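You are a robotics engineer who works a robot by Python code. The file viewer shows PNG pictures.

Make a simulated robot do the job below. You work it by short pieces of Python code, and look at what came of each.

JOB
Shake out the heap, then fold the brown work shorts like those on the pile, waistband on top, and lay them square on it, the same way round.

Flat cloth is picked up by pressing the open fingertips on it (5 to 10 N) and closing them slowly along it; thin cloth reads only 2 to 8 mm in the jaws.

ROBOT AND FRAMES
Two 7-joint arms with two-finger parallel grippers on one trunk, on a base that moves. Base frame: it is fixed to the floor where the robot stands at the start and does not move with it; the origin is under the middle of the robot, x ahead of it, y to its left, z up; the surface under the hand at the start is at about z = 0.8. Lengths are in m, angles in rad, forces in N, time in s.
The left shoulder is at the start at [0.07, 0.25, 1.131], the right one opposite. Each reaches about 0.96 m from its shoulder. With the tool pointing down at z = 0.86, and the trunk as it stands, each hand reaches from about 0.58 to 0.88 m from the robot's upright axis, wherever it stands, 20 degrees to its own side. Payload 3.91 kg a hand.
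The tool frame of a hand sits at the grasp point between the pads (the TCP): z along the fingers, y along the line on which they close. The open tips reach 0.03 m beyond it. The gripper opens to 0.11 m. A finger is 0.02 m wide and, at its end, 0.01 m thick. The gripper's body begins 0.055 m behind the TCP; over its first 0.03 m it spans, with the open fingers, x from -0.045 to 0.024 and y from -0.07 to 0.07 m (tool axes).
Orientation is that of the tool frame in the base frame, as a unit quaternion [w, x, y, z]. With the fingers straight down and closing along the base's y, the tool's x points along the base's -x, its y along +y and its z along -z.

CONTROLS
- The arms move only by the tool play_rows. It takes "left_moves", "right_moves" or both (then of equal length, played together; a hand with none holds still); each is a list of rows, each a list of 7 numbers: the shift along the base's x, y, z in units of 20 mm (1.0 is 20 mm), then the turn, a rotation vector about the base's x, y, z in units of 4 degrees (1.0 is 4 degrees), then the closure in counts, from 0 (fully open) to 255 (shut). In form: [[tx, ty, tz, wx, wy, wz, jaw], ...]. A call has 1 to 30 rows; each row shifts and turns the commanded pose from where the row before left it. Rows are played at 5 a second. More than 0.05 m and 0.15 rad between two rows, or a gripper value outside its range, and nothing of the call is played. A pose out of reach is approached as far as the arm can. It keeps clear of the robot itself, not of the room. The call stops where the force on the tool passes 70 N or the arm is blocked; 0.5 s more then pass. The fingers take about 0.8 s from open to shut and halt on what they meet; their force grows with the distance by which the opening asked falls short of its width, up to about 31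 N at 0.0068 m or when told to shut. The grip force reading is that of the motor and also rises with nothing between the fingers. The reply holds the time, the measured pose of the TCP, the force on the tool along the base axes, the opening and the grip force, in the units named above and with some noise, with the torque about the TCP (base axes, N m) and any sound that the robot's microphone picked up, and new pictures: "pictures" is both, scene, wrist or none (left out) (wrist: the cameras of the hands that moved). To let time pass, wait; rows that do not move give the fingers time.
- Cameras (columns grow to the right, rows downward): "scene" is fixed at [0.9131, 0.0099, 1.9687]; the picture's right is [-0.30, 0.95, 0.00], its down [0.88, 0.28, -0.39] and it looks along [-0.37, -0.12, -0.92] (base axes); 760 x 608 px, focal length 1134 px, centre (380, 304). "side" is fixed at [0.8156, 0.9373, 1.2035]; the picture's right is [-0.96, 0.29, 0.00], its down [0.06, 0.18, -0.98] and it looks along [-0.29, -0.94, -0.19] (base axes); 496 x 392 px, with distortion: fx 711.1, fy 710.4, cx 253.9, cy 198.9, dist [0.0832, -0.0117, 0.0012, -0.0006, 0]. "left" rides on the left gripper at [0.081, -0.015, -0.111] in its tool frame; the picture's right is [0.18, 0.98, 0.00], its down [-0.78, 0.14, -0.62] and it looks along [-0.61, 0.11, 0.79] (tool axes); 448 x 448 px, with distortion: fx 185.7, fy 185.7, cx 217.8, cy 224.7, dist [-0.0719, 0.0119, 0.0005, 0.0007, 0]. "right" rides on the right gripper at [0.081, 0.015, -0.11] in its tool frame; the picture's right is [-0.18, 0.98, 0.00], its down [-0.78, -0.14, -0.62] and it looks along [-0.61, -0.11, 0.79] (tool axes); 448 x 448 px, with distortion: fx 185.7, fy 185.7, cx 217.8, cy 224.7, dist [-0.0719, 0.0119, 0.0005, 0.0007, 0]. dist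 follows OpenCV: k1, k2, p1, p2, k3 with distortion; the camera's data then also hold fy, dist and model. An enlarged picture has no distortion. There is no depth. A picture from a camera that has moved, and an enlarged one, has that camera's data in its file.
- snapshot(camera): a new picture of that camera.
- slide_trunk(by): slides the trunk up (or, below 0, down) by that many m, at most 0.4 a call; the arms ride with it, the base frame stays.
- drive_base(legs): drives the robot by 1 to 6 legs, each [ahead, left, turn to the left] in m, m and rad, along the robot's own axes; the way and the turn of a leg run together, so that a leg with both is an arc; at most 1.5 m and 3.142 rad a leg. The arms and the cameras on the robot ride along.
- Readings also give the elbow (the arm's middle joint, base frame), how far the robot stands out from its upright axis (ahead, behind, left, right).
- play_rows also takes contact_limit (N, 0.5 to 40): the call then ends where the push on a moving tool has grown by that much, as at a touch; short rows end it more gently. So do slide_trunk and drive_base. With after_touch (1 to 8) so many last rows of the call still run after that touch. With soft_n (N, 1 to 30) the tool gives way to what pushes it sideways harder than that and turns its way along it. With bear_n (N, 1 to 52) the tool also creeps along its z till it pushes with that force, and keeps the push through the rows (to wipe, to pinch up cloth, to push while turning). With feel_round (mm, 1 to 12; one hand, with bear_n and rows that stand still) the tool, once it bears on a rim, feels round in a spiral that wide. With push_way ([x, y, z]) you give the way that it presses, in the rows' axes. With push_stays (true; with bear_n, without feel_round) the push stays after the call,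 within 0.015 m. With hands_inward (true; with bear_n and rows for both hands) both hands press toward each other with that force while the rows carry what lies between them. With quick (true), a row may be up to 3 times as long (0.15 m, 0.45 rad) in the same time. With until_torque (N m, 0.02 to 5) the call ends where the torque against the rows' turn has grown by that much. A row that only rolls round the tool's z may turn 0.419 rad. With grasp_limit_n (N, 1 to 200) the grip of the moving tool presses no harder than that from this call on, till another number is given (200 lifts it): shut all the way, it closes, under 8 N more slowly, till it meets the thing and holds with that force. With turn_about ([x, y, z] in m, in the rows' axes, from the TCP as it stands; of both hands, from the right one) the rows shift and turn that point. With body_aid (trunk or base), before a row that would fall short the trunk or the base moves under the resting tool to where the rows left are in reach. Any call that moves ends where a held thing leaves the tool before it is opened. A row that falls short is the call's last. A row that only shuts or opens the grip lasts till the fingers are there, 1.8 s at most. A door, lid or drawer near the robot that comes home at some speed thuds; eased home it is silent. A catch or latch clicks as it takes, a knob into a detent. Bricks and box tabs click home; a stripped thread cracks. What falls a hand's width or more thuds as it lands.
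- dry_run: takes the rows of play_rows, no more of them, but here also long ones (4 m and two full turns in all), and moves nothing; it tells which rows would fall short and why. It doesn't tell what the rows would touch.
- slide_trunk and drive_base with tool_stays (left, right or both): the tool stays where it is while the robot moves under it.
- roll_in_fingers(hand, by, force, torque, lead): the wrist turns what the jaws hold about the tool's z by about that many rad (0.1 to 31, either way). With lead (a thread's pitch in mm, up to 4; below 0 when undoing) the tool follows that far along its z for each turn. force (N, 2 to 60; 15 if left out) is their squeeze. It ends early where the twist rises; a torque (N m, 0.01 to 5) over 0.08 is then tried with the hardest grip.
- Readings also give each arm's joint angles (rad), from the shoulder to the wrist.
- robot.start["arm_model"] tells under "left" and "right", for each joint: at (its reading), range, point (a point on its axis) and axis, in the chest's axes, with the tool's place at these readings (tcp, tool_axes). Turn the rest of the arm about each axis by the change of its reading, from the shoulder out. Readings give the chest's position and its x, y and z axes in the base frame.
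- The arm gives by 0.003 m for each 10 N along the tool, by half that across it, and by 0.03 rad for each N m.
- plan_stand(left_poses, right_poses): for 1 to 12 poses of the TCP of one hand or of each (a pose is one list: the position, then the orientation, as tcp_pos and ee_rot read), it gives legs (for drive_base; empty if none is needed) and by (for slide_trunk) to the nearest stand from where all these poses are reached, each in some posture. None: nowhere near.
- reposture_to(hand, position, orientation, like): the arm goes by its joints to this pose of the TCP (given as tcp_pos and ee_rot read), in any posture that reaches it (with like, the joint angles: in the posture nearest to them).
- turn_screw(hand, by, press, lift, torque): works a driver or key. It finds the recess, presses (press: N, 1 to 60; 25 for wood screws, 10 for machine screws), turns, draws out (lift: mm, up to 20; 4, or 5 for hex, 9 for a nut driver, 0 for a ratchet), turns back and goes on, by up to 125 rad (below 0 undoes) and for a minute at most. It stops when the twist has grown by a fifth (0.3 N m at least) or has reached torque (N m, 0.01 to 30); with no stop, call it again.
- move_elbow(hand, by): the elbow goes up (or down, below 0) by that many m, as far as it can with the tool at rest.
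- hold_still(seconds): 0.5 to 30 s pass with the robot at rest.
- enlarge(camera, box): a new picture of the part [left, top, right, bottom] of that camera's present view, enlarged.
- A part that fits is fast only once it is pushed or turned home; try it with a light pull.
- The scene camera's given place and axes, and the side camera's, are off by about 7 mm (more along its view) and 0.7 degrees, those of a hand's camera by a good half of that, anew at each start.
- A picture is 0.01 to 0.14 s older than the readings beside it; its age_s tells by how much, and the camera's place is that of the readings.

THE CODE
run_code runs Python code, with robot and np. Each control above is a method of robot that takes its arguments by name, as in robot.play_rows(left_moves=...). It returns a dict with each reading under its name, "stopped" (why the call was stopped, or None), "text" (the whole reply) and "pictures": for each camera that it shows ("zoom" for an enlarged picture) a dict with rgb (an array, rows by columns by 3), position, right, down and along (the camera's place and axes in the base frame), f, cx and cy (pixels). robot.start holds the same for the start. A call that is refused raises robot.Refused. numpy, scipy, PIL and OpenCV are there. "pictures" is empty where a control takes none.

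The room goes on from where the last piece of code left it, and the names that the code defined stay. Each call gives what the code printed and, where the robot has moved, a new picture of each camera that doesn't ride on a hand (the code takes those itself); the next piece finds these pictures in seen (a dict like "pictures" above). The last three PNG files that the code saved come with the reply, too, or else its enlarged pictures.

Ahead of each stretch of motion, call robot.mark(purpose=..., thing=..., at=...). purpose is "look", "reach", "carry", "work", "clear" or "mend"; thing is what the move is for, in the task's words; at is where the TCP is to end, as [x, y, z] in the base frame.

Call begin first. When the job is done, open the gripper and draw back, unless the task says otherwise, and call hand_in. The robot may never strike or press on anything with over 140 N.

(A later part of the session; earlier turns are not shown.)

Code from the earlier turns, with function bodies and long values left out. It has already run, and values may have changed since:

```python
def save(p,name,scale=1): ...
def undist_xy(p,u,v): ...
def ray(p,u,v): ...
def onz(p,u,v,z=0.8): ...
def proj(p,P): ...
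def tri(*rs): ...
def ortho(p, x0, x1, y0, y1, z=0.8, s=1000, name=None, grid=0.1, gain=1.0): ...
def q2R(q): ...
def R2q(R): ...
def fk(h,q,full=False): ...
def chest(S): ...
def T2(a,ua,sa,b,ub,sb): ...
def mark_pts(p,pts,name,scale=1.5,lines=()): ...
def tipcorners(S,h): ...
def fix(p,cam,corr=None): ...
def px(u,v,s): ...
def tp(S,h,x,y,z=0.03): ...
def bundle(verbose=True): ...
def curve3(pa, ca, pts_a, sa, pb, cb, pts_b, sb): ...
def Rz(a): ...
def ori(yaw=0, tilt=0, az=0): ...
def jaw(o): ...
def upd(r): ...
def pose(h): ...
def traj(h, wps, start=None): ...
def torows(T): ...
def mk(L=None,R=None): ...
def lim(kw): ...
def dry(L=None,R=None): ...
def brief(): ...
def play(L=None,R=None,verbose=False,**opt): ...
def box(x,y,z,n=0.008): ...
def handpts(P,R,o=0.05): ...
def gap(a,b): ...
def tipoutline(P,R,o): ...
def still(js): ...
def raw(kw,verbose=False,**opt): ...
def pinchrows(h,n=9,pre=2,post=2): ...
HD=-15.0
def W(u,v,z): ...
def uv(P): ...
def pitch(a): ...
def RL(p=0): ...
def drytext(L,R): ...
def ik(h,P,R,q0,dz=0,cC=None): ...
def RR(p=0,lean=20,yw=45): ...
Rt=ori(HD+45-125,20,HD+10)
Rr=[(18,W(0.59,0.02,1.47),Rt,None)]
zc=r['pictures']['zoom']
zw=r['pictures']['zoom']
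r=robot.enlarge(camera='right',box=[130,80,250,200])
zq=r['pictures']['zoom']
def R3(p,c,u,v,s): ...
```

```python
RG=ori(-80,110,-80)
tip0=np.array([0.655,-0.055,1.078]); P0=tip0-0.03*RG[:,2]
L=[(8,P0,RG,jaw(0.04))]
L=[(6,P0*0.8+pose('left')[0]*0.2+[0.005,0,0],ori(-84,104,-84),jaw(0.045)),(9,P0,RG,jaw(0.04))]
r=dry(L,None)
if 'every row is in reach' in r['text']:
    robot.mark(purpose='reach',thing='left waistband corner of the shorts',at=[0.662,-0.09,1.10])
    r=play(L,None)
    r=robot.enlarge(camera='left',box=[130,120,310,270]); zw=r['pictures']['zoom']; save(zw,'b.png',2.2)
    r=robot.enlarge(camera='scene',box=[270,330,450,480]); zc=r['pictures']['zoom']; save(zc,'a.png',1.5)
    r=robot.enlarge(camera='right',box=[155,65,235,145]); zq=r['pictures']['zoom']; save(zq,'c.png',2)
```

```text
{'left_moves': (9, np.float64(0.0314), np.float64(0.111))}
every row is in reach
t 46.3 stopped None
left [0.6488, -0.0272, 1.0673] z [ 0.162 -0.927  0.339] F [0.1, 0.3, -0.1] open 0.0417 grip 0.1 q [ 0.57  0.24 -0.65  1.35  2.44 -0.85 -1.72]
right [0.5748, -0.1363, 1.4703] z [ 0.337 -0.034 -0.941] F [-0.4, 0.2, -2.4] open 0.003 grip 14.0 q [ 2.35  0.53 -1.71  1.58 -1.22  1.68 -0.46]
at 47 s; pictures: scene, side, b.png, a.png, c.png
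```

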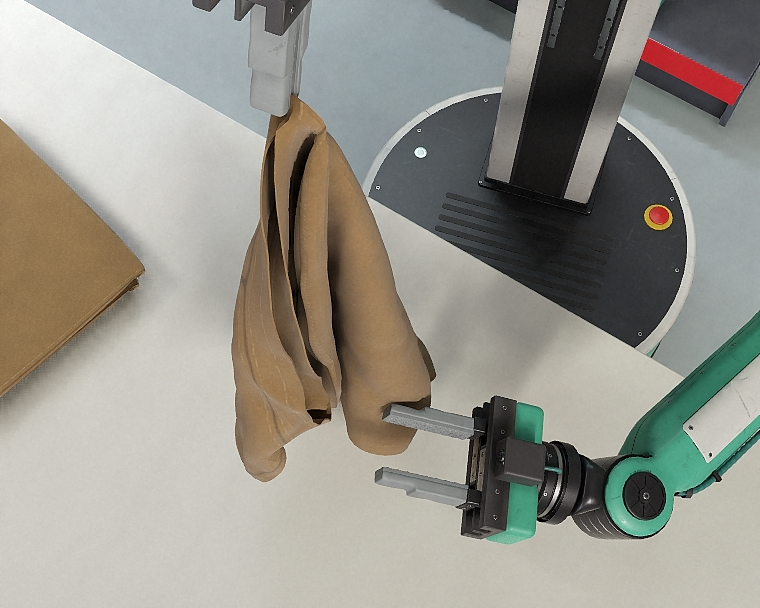

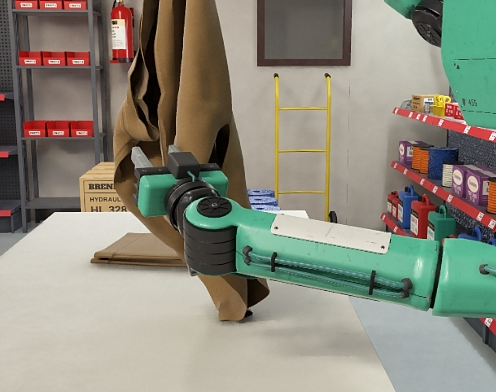

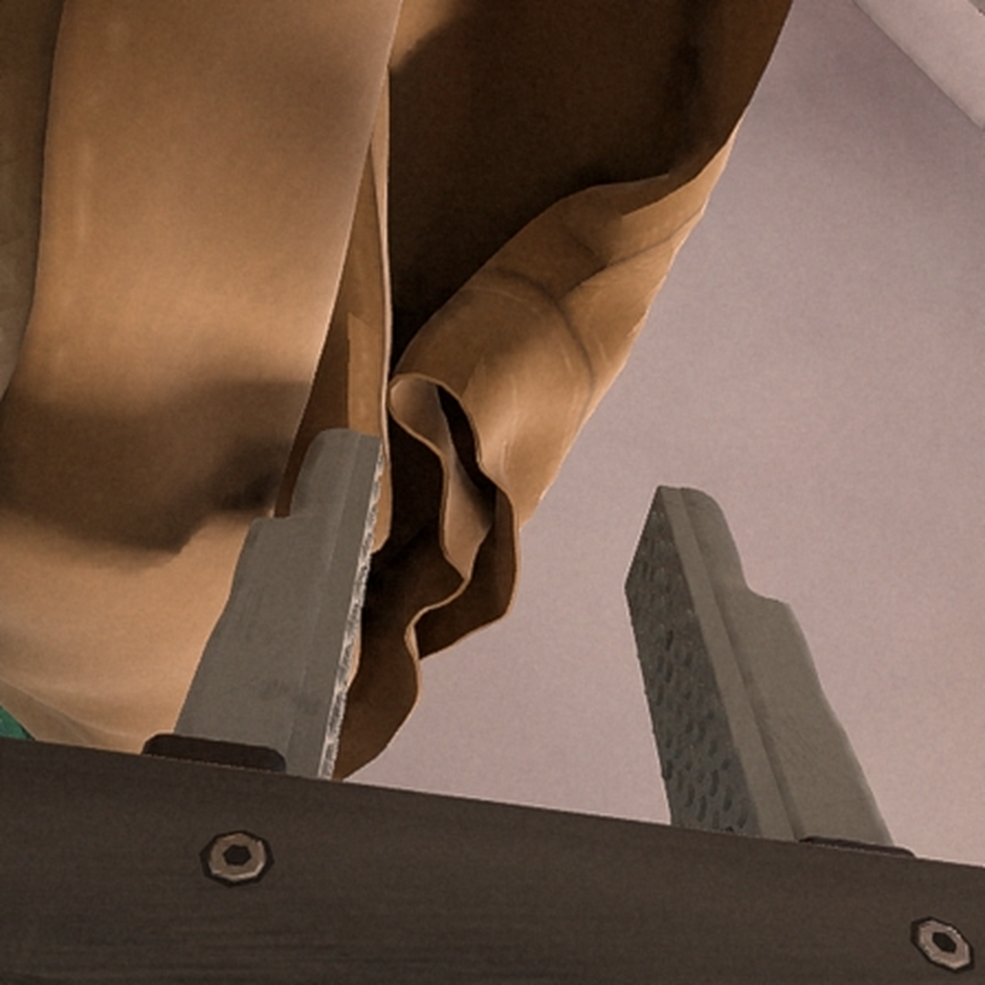

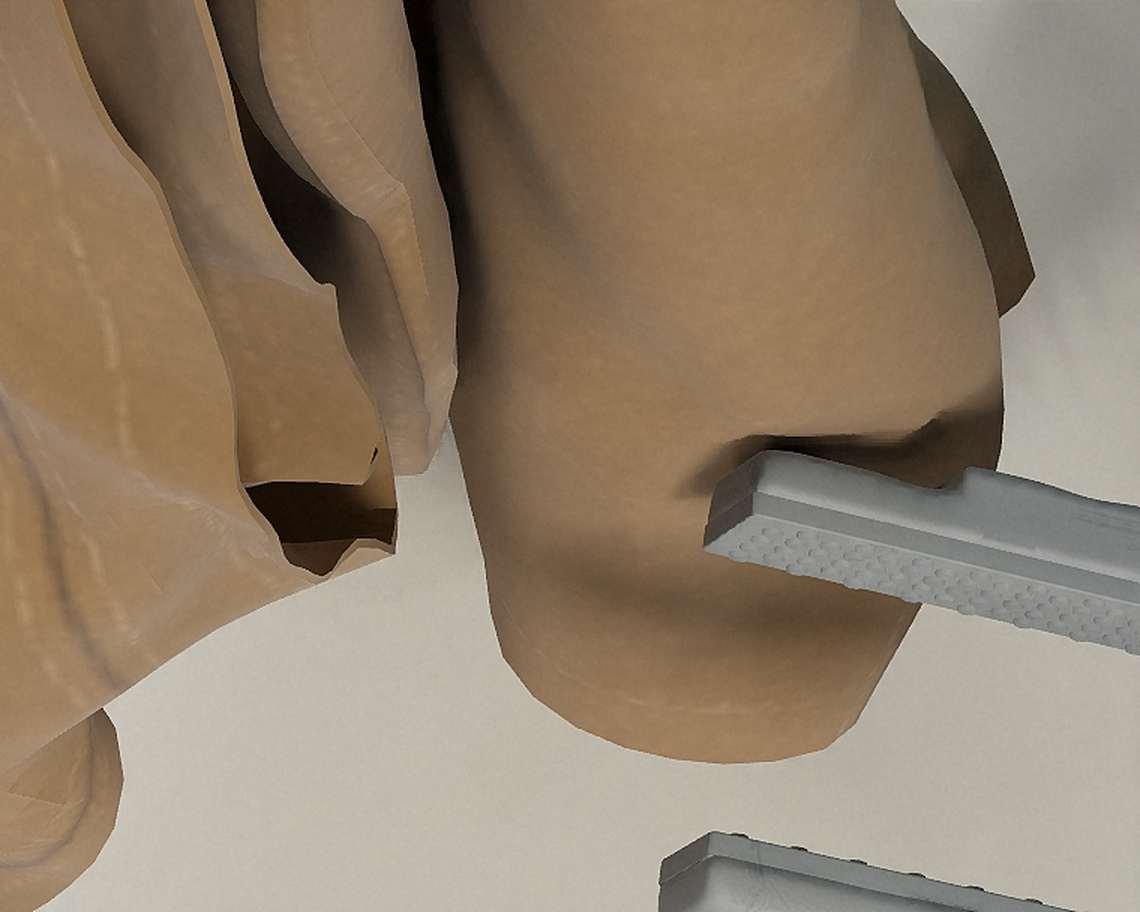

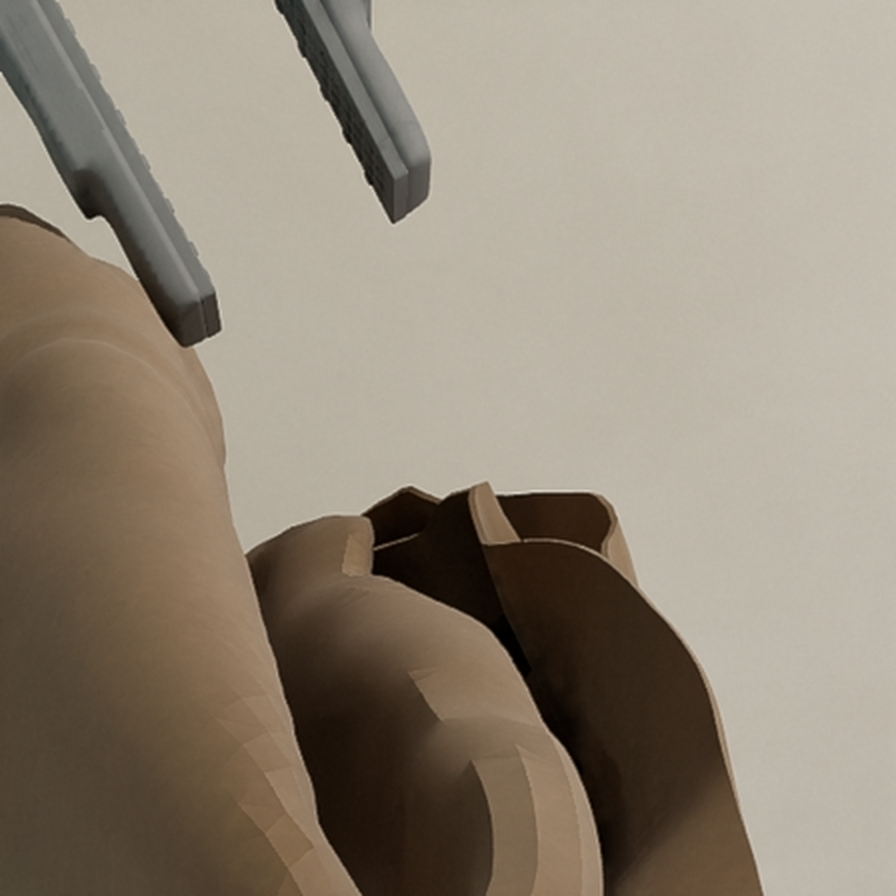

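```python
print('corner',tri(R3(zc,'scene',396,548,1.5),R3(zw,'left',400,378,2.2)), tri(R3(zc,'scene',396,548,1.5),R3(zq,'right',410,488,2)),tri(R3(zw,'left',400,378,2.2),R3(zq,'right',410,488,2)))
print('seam at side',tri(R3(zc,'scene',117,692,1.5),R3(zw,'left',553,302,2.2)))
print('outer ply edge'); curve3(zw,'left',[(440,385),(470,425),(482,468),(512,500),(518,570),(508,612),(420,658)],2.2,zc,'scene',[(396,548),(360,540),(322,575),(285,560),(240,483),(235,400),(205,300),(160,190),(100,100)],1.5)
print('inner ply edge'); curve3(zw,'left',[(390,405),(442,455),(445,550),(466,580),(415,620),(418,700),(380,755)],2.2,zc,'scene',[(396,548),(397,505),(380,430),(340,330),(335,287),(290,245),(245,150),(215,30)],1.5)
print('inner ply edge / right cam'); curve3(zw,'left',[(390,405),(442,455),(445,550),(466,580),(415,620),(418,700),(380,755)],2.2,zq,'right',[(410,488),(365,515),(375,550),(420,535),(445,497),(487,483),(490,545),(520,640)],2)
print('neighbour'); curve3(zw,'left',[(385,90),(385,250),(388,400),(390,520),(372,552)],2.2,zc,'scene',[(415,473),(440,430),(457,375),(458,285),(440,180),(410,30)],1.5)
curve3(zw,'left',[(385,90),(385,250),(388,400),(390,520),(372,552)],2.2,zc,'scene',[(415,473),(428,410),(420,350),(400,290),(372,222),(320,185)],1.5)
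P,Rm=pose('left')
for nm,p,c,pts,s in(('sc',zc,'scene',[(705,548),(752,518),(660,885),(712,855)],1.5),):
    print([ (proj(fix(p,c),P+Rm@np.array([x,y,0.03]))+0.5)*s for y in(-0.0208,0.0208) for x in(0.01,-0.01)],pts)
print([ (proj(fix(zq,'right'),P+Rm@np.array([x,y,0.03]))+0.5)*2 for y in(-0.0208,0.0208) for x in(0.01,-0.01)])
print([ (proj(fix(zw,'left'),P+Rm@np.array([x,y,0.03]))+0.5)*2.2 for y in(-0.0208,0.0208) for x in(0.01,-0.01)])
print([ P+Rm@np.array([x,y,0.03]) for y in(-0.0208,0.0208) for x in(0.01,-0.01)])
```

```text
corner (array([ 0.646, -0.097,  1.088]), [0.0074491969835749445, 0.007449196983574855]) (array([ 0.658, -0.098,  1.105]), [0.0029195700135027044, 0.002919570013502715]) (array([ 0.65 , -0.104,  1.102]), [0.009965985178652702, 0.009965985178652877])
seam at side (array([ 0.679, -0.126,  1.093]), [0.005494875833582645, 0.0054948758335828215])
outer ply edge
(440, 385) [ 0.651 -0.119  1.113] 0.0 [236.458 424.208]
(470, 425) [ 0.659 -0.116  1.121] 0.0 [238.958 465.708]
(482, 468) [ 0.663 -0.113  1.133] 0.0001 [239.375 472.625]
(512, 500) [ 0.667 -0.098  1.127] 0.0 [344.167 554.583]
(518, 570) [ 0.673 -0.095  1.148] 0.0 [350.5  548.75]
(508, 612) [ 0.678 -0.106  1.183] 0.0001 [239.583 476.083]
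(420, 658) [ 0.66  -0.122  1.235] 0.0 [132.5  148.75]
inner ply edge
(390, 405) [ 0.639 -0.106  1.107] 0.0 [360. 380.]
(442, 455) [ 0.65  -0.099  1.114] 0.0001 [386.375 458.125]
(445, 550) [ 0.655 -0.098  1.145] 0.0 [375.  417.5]
(466, 580) [ 0.66  -0.094  1.152] 0.0001 [384.25 448.75]
(415, 620) [ 0.652 -0.103  1.184] 0.0 [329.375 281.75 ]
(418, 700) [ 0.659 -0.108  1.238] 0.0001 [252.5   165.833]
(380, 755) [ 0.654 -0.109  1.276] 0.0048 [215.  30.]
inner ply edge / right cam
(390, 405) [ 0.643 -0.11   1.112] 0.0034 [375. 550.]
(442, 455) [ 0.652 -0.108  1.123] 0.0 [410.625 538.125]
(445, 550) [ 0.655 -0.101  1.149] 0.0 [443.958 498.583]
(466, 580) [ 0.662 -0.1    1.16 ] 0.0 [487. 483.]
(415, 620) [ 0.653 -0.106  1.188] 0.0 [489.875 542.417]
(418, 700) [ 0.653 -0.094  1.209] 0.0029 [487. 483.]
(380, 755) [ 0.644 -0.091  1.241] 0.0023 [487. 483.]
neighbour
(385, 90) [ 0.631 -0.104  1.042] 0.0017 [415. 473.]
(385, 250) [ 0.634 -0.1    1.066] 0.0001 [422.292 460.458]
(388, 400) [ 0.637 -0.096  1.096] 0.0 [443.542 418.542]
(390, 520) [ 0.64  -0.092  1.127] 0.0 [457.083 367.5  ]
(372, 552) [ 0.637 -0.093  1.14 ] 0.0001 [457.667 315.   ]
(385, 90) [ 0.631 -0.104  1.042] 0.0017 [415. 473.]
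(385, 250) [ 0.634 -0.101  1.067] 0.0 [418.25 457.25]
(388, 400) [ 0.637 -0.098  1.098] 0.0001 [427.458 412.625]
(390, 520) [ 0.64  -0.097  1.133] 0.0 [419.167 347.5  ]
(372, 552) [ 0.638 -0.101  1.15 ] 0.0 [394.167 275.833]
[array([692.247, 536.111]), array([744.287, 499.308]), array([652.181, 832.343]), array([704.393, 800.629])] [(705, 548), (752, 518), (660, 885), (712, 855)]
[array([206.46 , 315.718]), array([200.386, 274.968]), array([368.889, 216.89 ]), array([370.694, 171.388])]
[array([396.556, 427.1  ]), array([380.873, 540.14 ]), array([664.913, 473.61 ]), array([629.457, 580.117])]
[array([ 0.634, -0.062,  1.068]), array([ 0.633, -0.055,  1.087]), array([ 0.675, -0.055,  1.068]), array([ 0.674, -0.048,  1.087])]
at 47 s; pictures: none, as the robot has not moved
```

```python
RG=ori(-92,102,-92)
tip0=np.array([0.677,-0.070,1.128]); P0=tip0-0.03*RG[:,2]
pL,_=pose('left')
L=[(3,pL+[0.02,0.0,0.022],ori(-86,107,-86),jaw(0.046)),(7,P0,RG,jaw(0.05)),(10,None,None,None)]
robot.mark(purpose='reach',thing='left waistband corner of the shorts',at=[0.675,-0.095,1.115])
r=play(L,None)
def look3():
    global zw,zc,zq
    r=robot.enlarge(camera='left',box=[130,100,310,260]); zw=r['pictures']['zoom']; save(zw,'b.png',2.2)
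    r=robot.enlarge(camera='scene',box=[270,330,450,480]); zc=r['pictures']['zoom']; save(zc,'a.png',1.5)
    r=robot.enlarge(camera='right',box=[155,65,235,145]); zq=r['pictures']['zoom']; save(zq,'c.png',2)
look3()
```

```text
t 49.5 stopped None
left [0.6786, -0.0403, 1.1227] z [-0.033 -0.978  0.207] F [0.3, 0.6, 0.0] open 0.0507 grip 0.1 q [ 0.82  0.26 -0.77  1.22  2.42 -1.01 -1.52]
right [0.5748, -0.1363, 1.4703] z [ 0.337 -0.034 -0.941] F [-0.4, 0.0, -2.4] open 0.003 grip 13.7 q [ 2.35  0.53 -1.71  1.58 -1.22  1.68 -0.46]
at 50 s; pictures: scene, side, b.png, a.png, c.png
```

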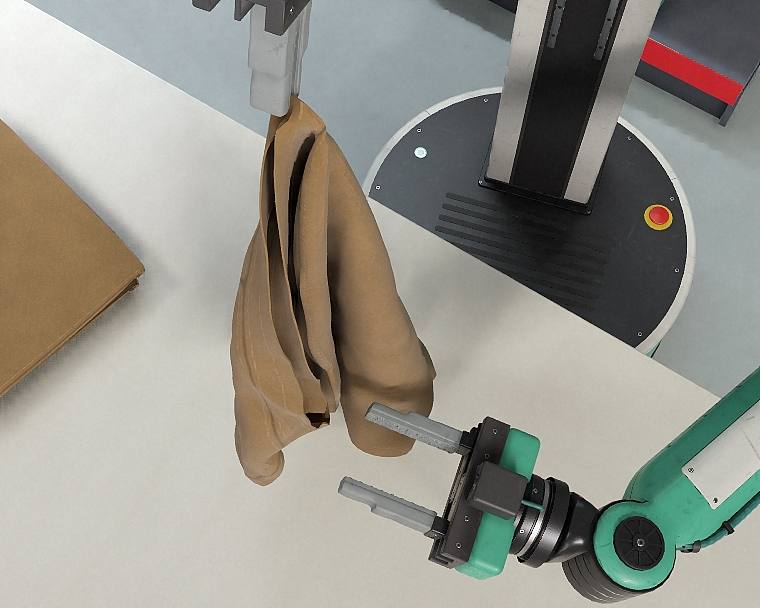

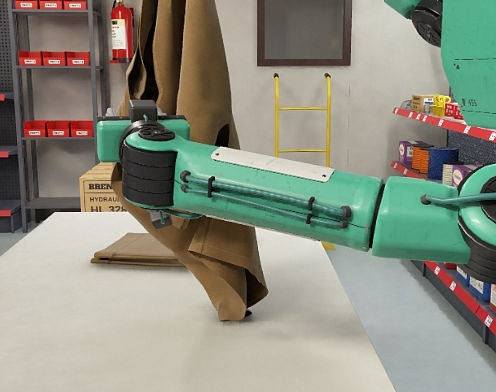

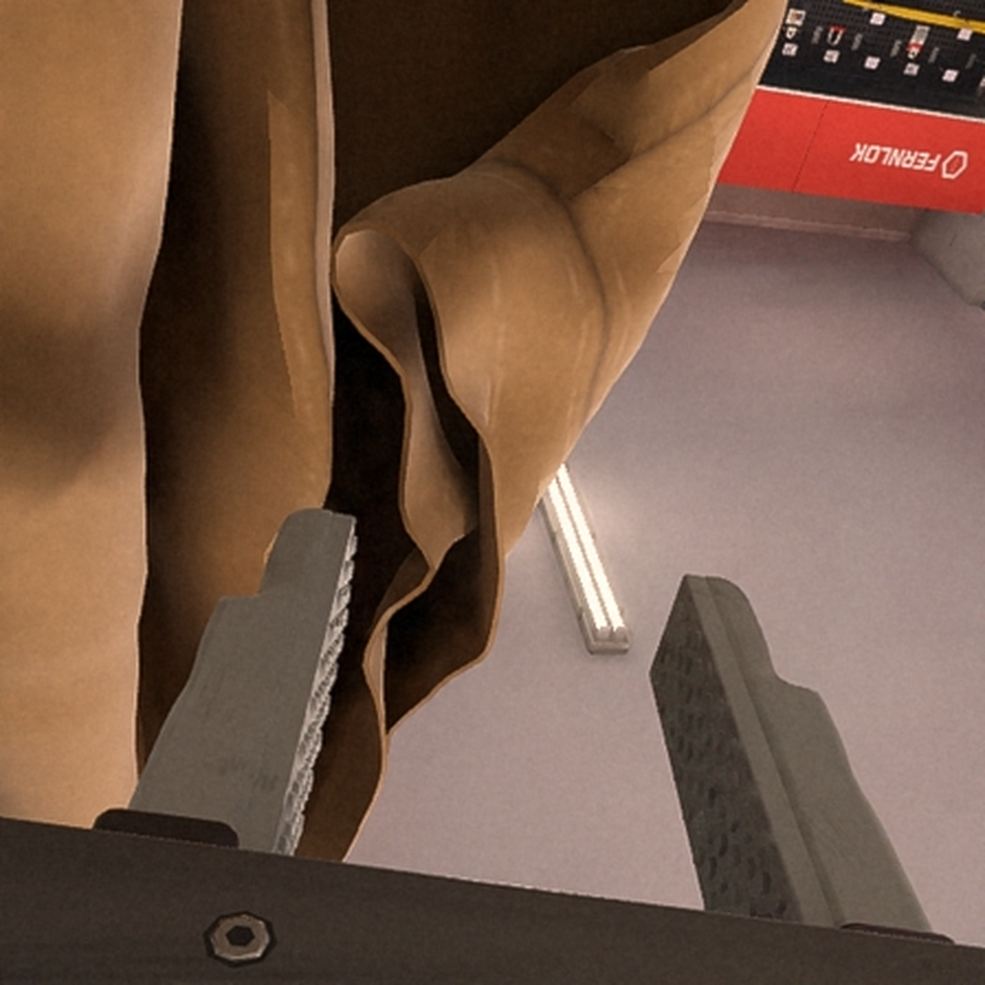

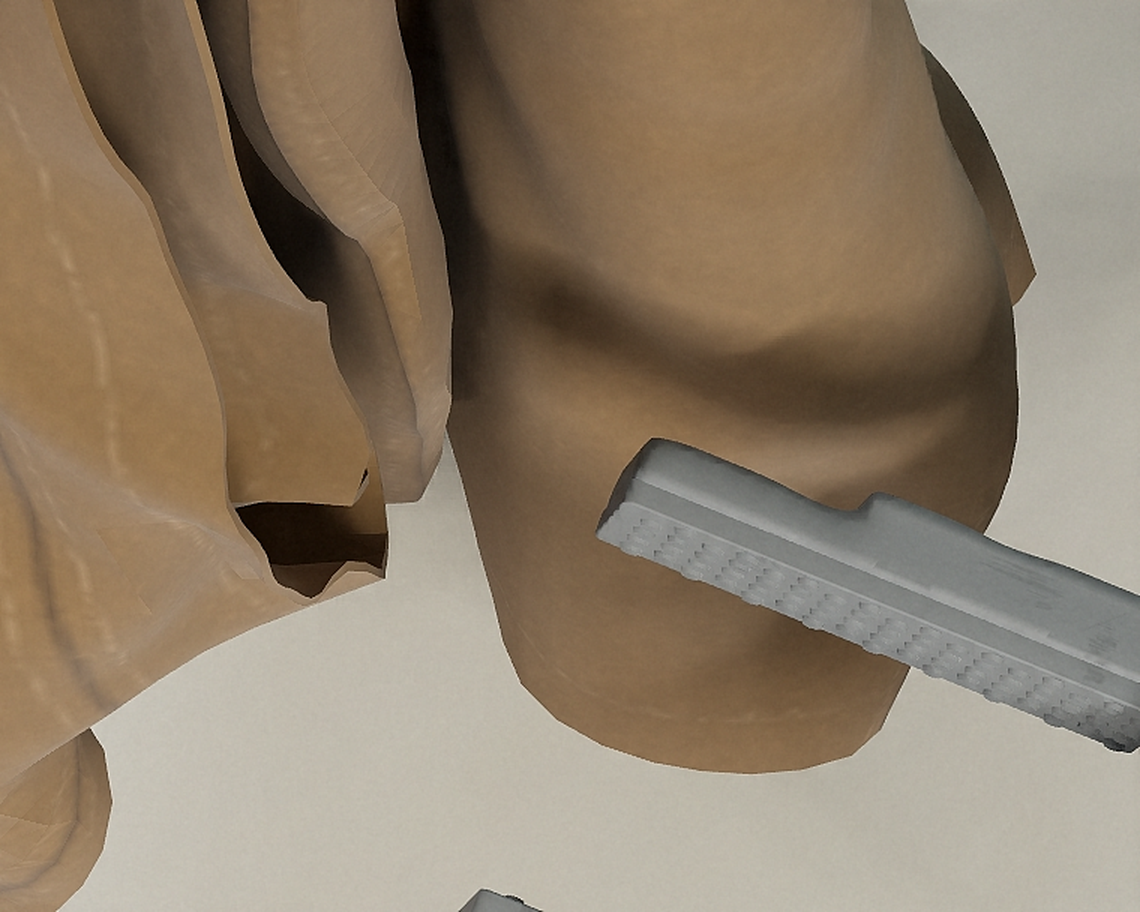

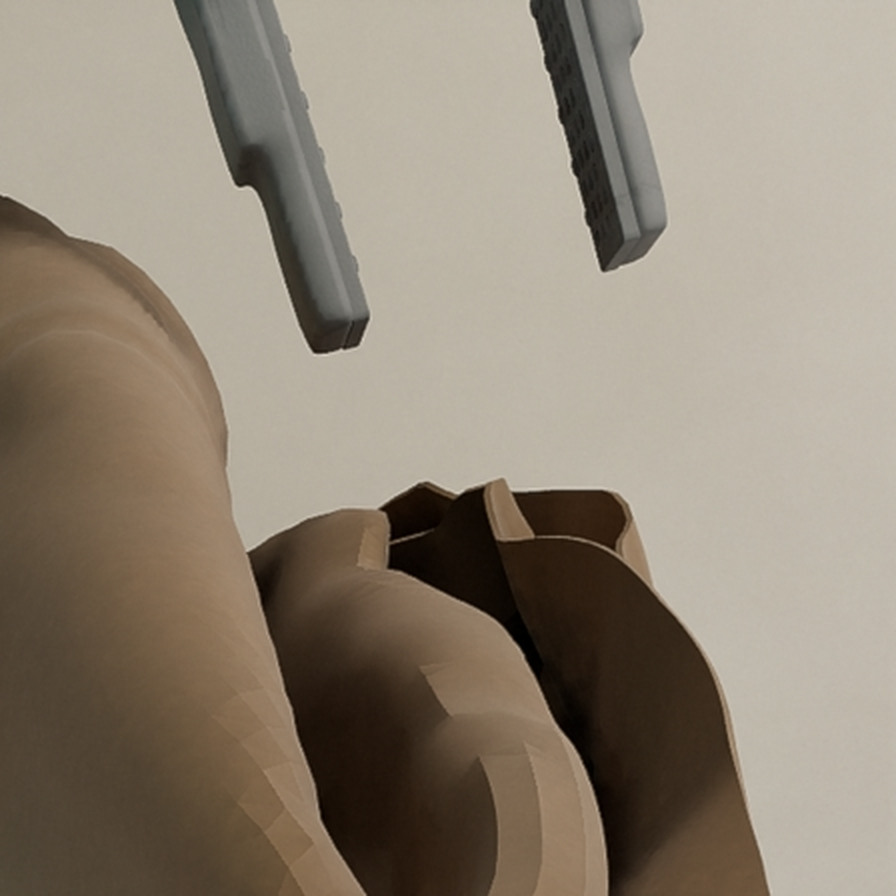

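```python
def ony(r,y): o,d=r; return o+d*(y-o[1])/d[1]
P,Rm=pose('left')
c=[P+Rm@np.array([x,y,0.03]) for y in(-0.0253,0.0253) for x in(0.01,-0.01)]
print(np.array(c)); print([ (proj(fix(zw,'left'),k)+0.5)*2.2 for k in c])
print('obs near pad corner',ony(R3(zw,'left',357,517,2.2),c[0][1]),'far',ony(R3(zw,'left',686,576,2.2),c[2][1]),ony(R3(zw,'left',651,667,2.2),c[3][1]))
print('tri near pad corner', tri(R3(zw,'left',357,517,2.2),R3(zc,'scene',597,535,1.5)))
for nm,pts in(('neigh',[(333,280),(335,380),(331,480)]),('inner',[(335,275),(365,335),(403,380),(402,450),(403,520),(432,570)]),('outer',[(370,228),(418,265),(447,390),(490,445),(502,560)])):
    for y in(-0.095,-0.105): print(nm,y,[np.round(ony(R3(zw,'left',u,v,2.2),y),3)[[0,2]].tolist() for u,v in pts])
print('corner',tri(R3(zc,'scene',386,572,1.5),R3(zw,'left',355,230,2.2)))
print('inner kink',tri(R3(zc,'scene',352,503,1.5),R3(zw,'left',432,570,2.2)),tri(R3(zq,'right',500,480,2),R3(zw,'left',432,570,2.2)),tri(R3(zq,'right',500,480,2),R3(zc,'scene',352,503,1.5)))
print('seam at side',tri(R3(zc,'scene',112,712,1.5),R3(zw,'left',568,205,2.2)))
```

```text
[[ 0.652 -0.071  1.119]
 [ 0.652 -0.067  1.139]
 [ 0.703 -0.073  1.119]
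 [ 0.703 -0.068  1.139]]
[array([368.999, 509.489]), array([355.914, 621.953]), array([692.288, 564.916]), array([655.368, 669.638])]
obs near pad corner [ 0.651 -0.071  1.121] far [ 0.703 -0.073  1.121] [ 0.702 -0.068  1.138]
tri near pad corner (array([ 0.652, -0.069,  1.119]), [0.0011080636018109978, 0.001108063601811049])
neigh -0.095 [[0.641, 1.098], [0.643, 1.114], [0.643, 1.133]]
neigh -0.105 [[0.64, 1.103], [0.641, 1.12], [0.642, 1.141]]
inner -0.095 [[0.641, 1.097], [0.647, 1.105], [0.653, 1.111], [0.655, 1.124], [0.656, 1.139], [0.663, 1.149]]
inner -0.105 [[0.64, 1.102], [0.646, 1.111], [0.653, 1.117], [0.654, 1.131], [0.656, 1.147], [0.663, 1.158]]
outer -0.095 [[0.646, 1.089], [0.653, 1.093], [0.661, 1.112], [0.669, 1.12], [0.676, 1.144]]
outer -0.105 [[0.645, 1.094], [0.653, 1.098], [0.66, 1.117], [0.67, 1.126], [0.677, 1.152]]
corner (array([ 0.65 , -0.096,  1.088]), [0.006599487621397007, 0.006599487621396942])
inner kink (array([ 0.665, -0.096,  1.149]), [0.0020484349342120333, 0.002048434934211944]) (array([ 0.665, -0.101,  1.154]), [0.0014446396621609068, 0.0014446396621606713]) (array([ 0.667, -0.099,  1.149]), [0.002209810043823018, 0.0022098100438229717])
seam at side (array([ 0.68 , -0.125,  1.09 ]), [0.005758024983940936, 0.005758024983940583])
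at 50 s; pictures: none, as the robot has not moved
```

```python
pL,rL=pose('left')
L=[(3,pL+[0.0028,-0.022,-0.001],None,None),(5,pL+[0.0035,-0.038,-0.002],None,None),(8,pL+[0.007,-0.060,-0.008],None,None)]
r=play(L,None)
look3()
```

```text
t 51.8 stopped None
left [0.6854, -0.1006, 1.1141] z [-0.032 -0.978  0.208] F [0.1, 0.4, 0.5] open 0.0507 grip 0.1 q [ 0.85  0.13 -0.79  1.11  2.39 -0.98 -1.57]
right [0.5749, -0.1368, 1.4702] z [ 0.337 -0.035 -0.941] F [-0.5, 0.2, -2.5] open 0.003 grip 14.4 q [ 2.35  0.53 -1.71  1.58 -1.22  1.68 -0.46]
at 55 s; pictures: scene, side, b.png, a.png, c.png
```

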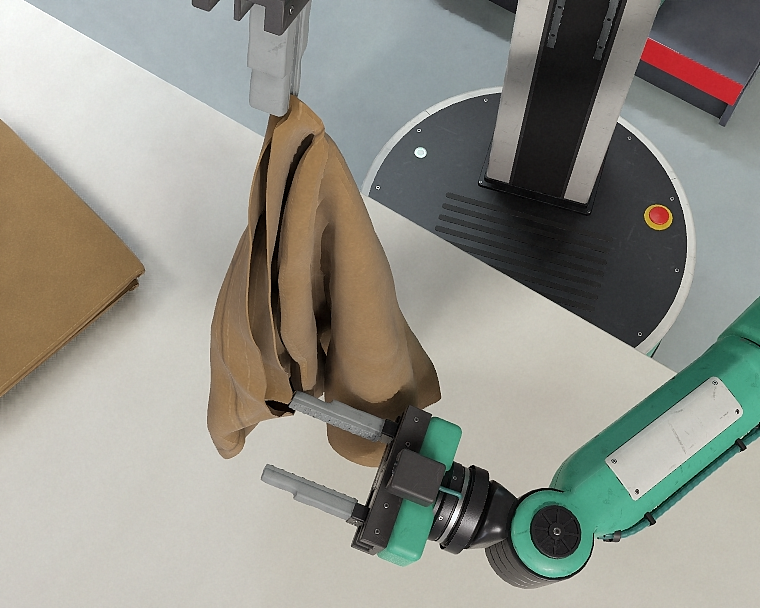

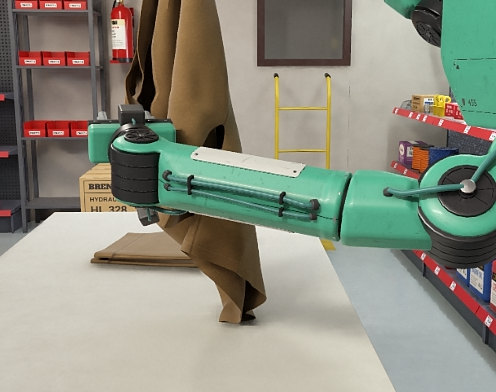

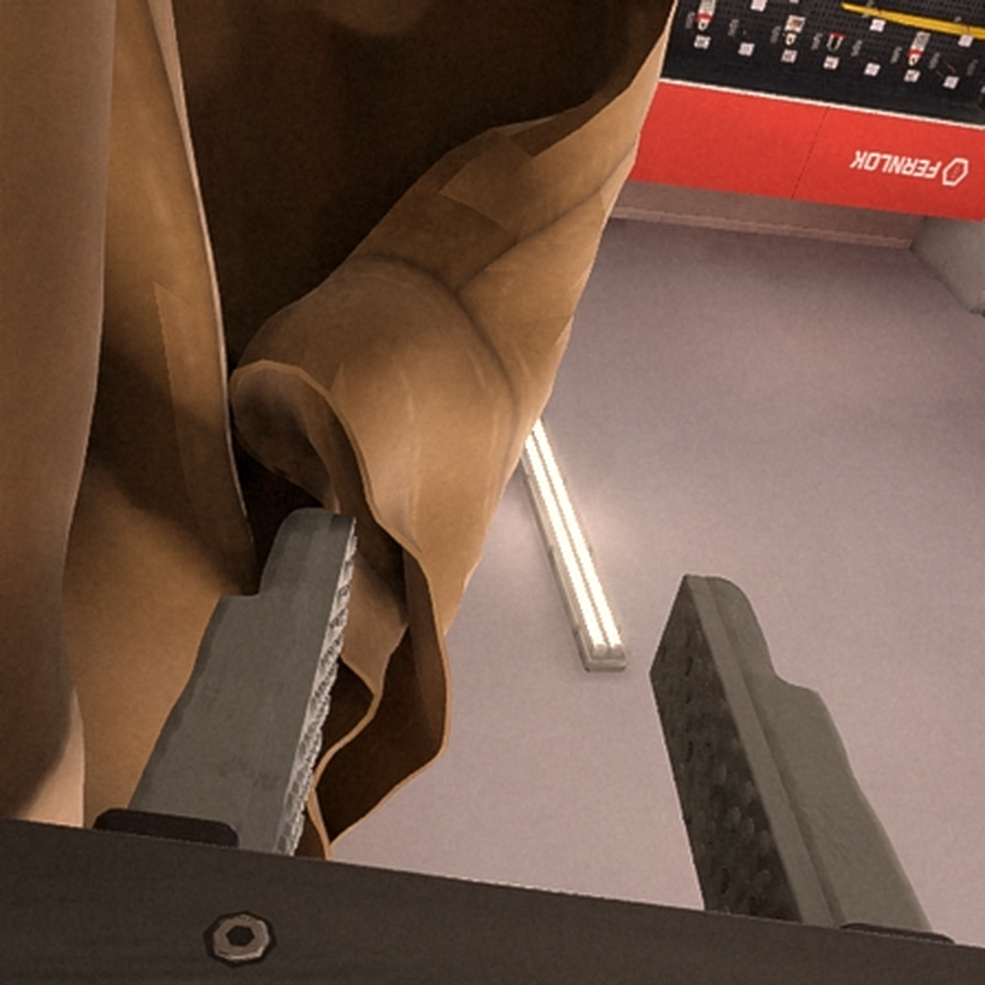

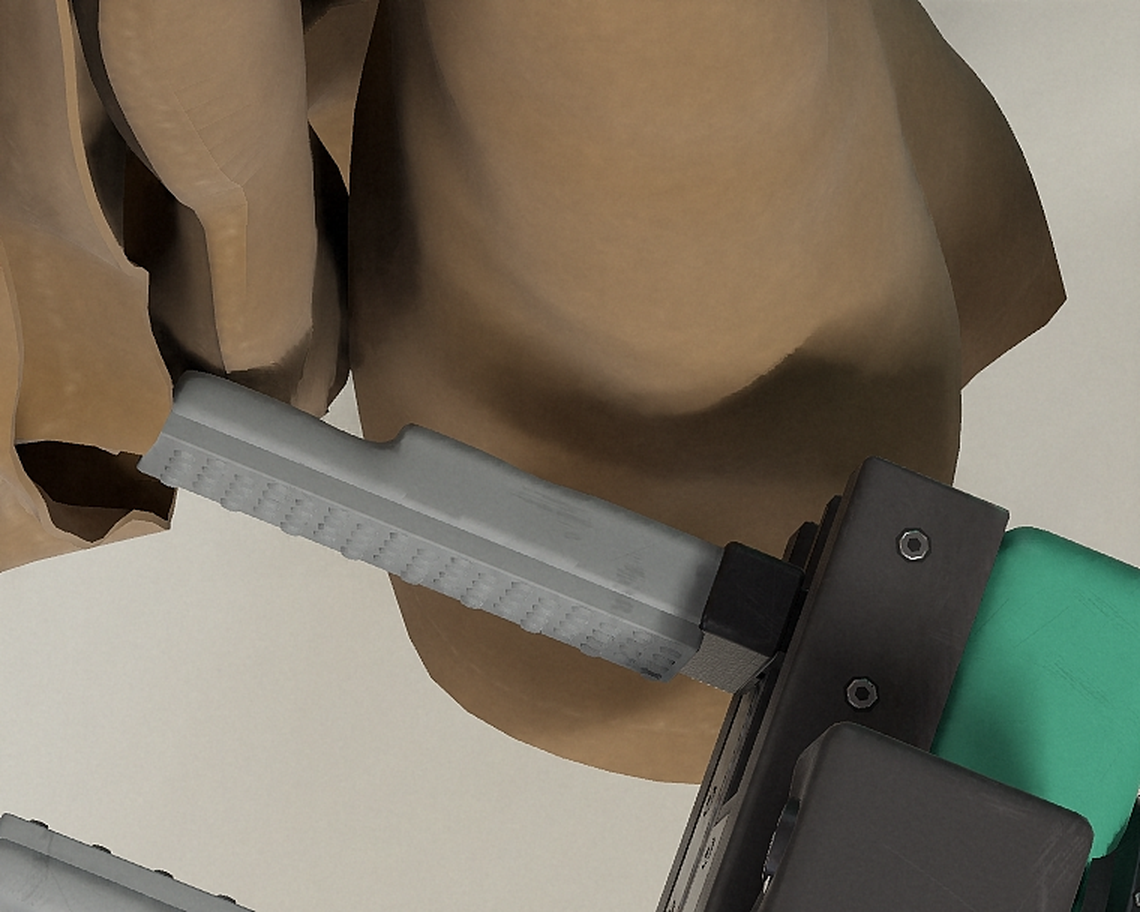

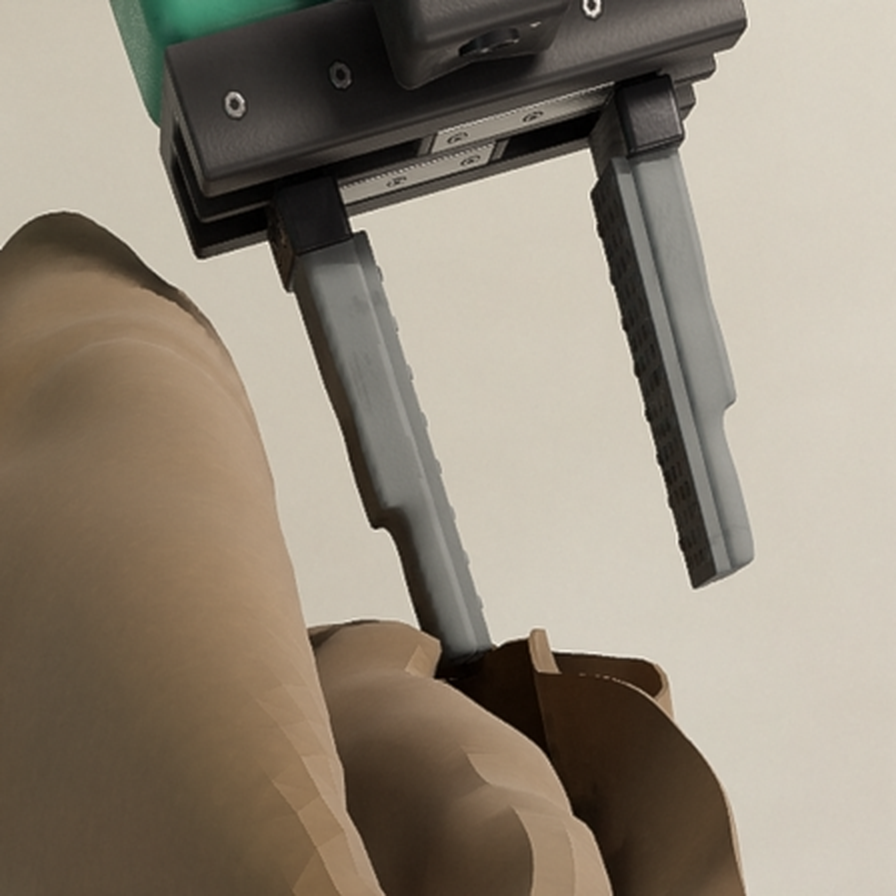

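```python
pL,rL=pose('left')
L=[(2,pL+[-0.004,0.004,0.010],None,None),(5,pL+[-0.007,0.0,0.030],None,None),(7,None,None,None)]
robot.mark(purpose='mend',thing='left waistband corner of the shorts',at=[float(v) for v in pL+[-0.007,0,0.03]])
r=play(L,None)
look3()
```

```text
t 56.7 stopped None
left [0.679, -0.1006, 1.1441] z [-0.034 -0.978  0.206] F [0.3, 0.4, 0.1] open 0.0507 grip 0.1 q [ 0.87  0.16 -0.81  1.19  2.39 -0.92 -1.5 ]
right [0.5749, -0.1366, 1.4702] z [ 0.337 -0.035 -0.941] F [-0.4, 0.3, -2.5] open 0.003 grip 14.2 q [ 2.35  0.53 -1.71  1.58 -1.22  1.68 -0.46]
at 60 s; pictures: scene, side, b.png, a.png, c.png
```

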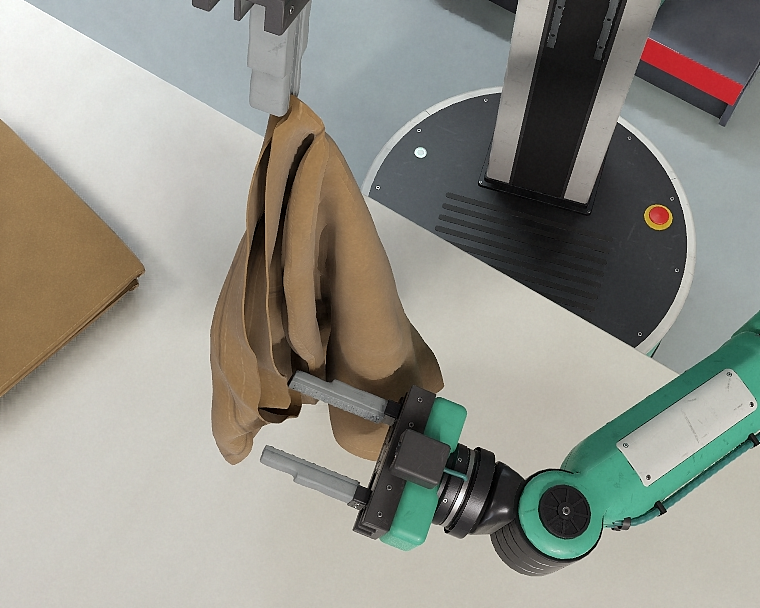

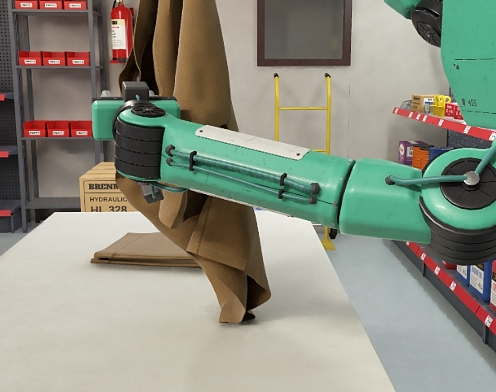

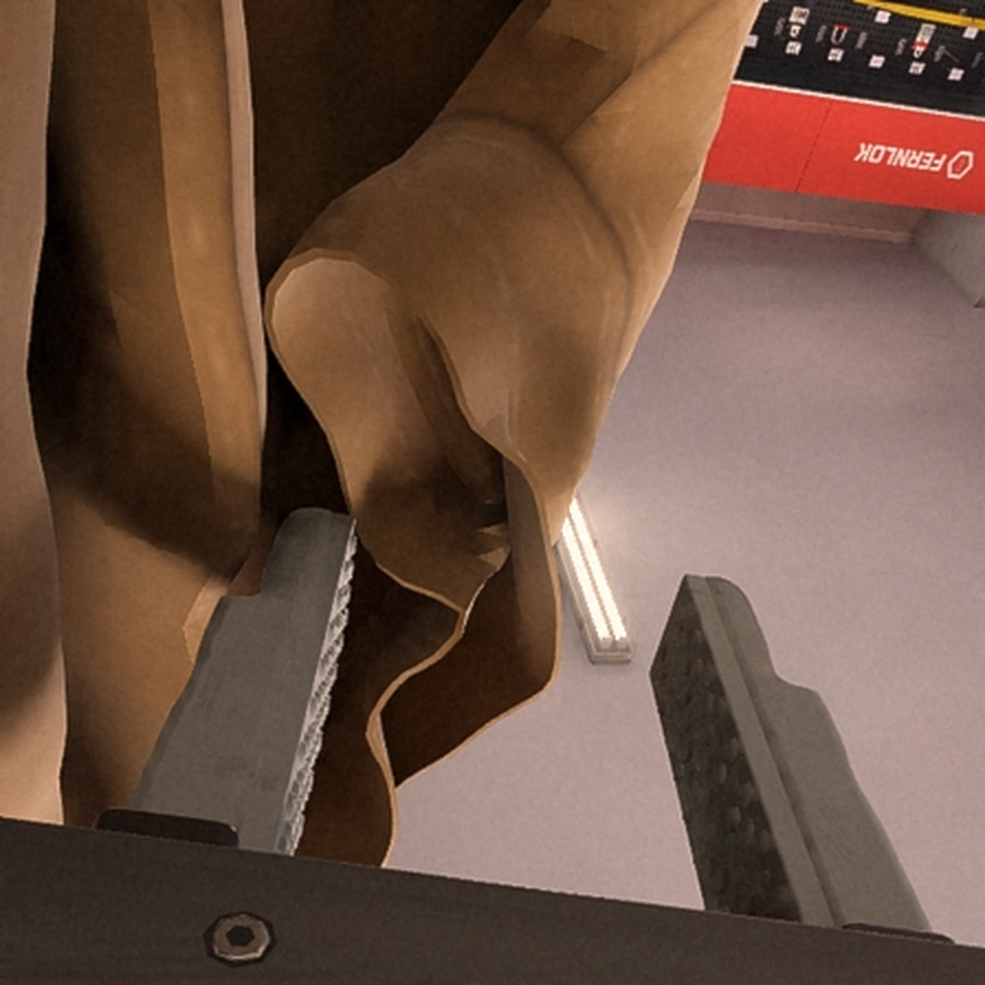

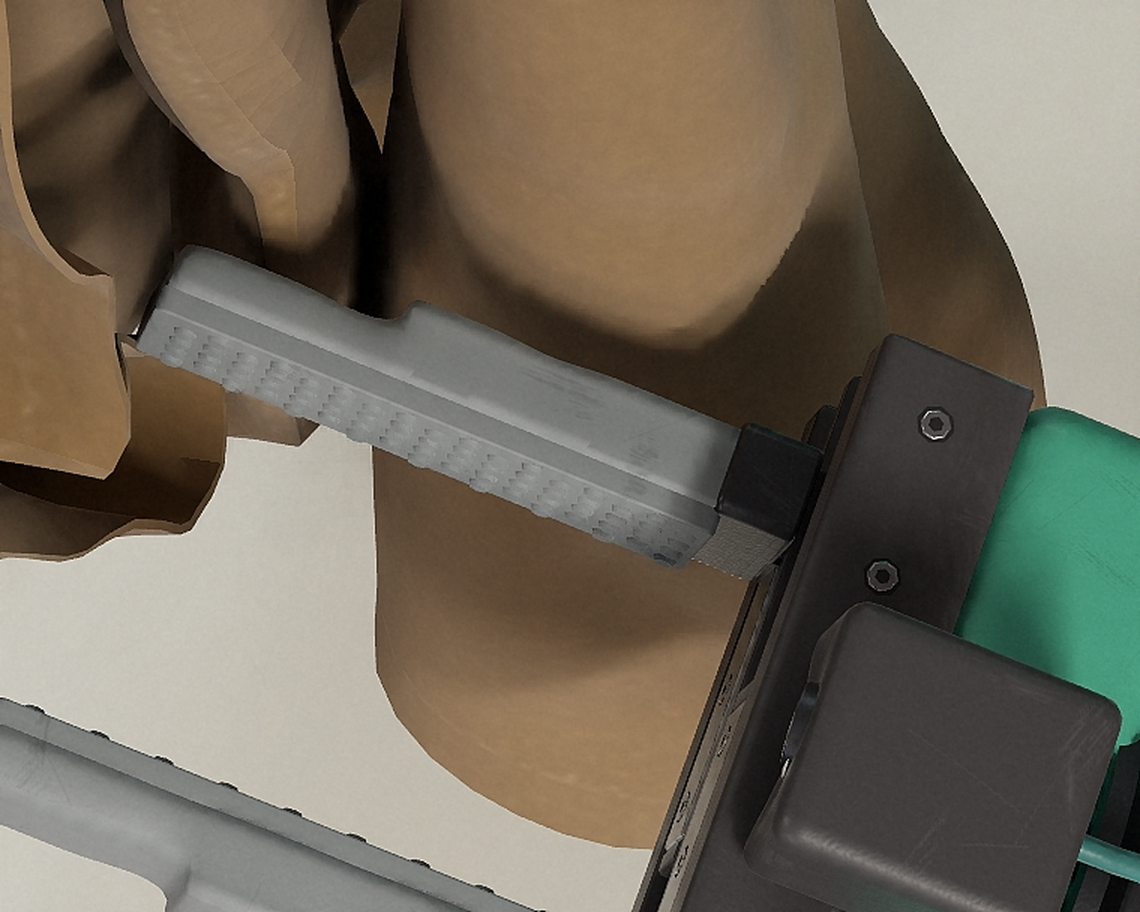

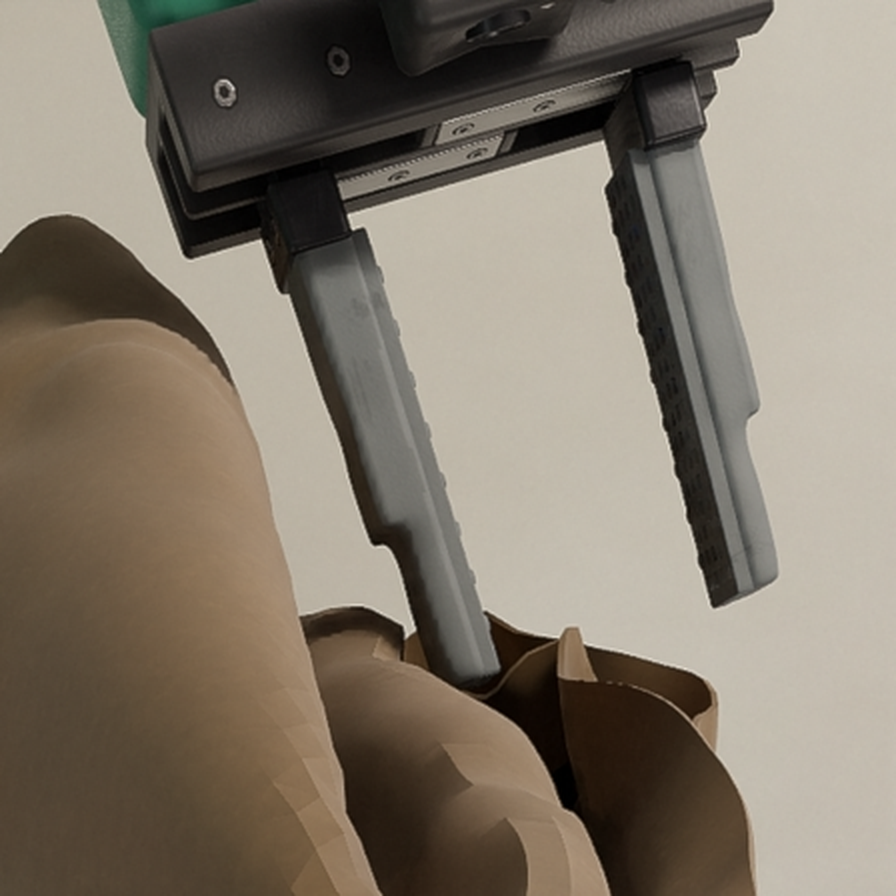

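```python
pL,rL=pose('left')
L=[(4,pL+[0.0,0.035,-0.003],None,None),(6,pL+[-0.001,0.044,0.005],None,None),(10,None,None,None)]
r=play(L,None)
look3()
```

```text
t 62.0 stopped None
left [0.6776, -0.0562, 1.1498] z [-0.032 -0.978  0.208] F [0.3, 0.4, 0.0] open 0.0507 grip 0.0 q [ 0.86  0.25 -0.79  1.25  2.42 -0.96 -1.48]
right [0.5749, -0.1363, 1.4703] z [ 0.337 -0.034 -0.941] F [-0.5, 0.3, -2.6] open 0.003 grip 13.5 q [ 2.35  0.53 -1.71  1.58 -1.22  1.68 -0.46]
at 65 s; pictures: scene, side, b.png, a.png, c.png
```

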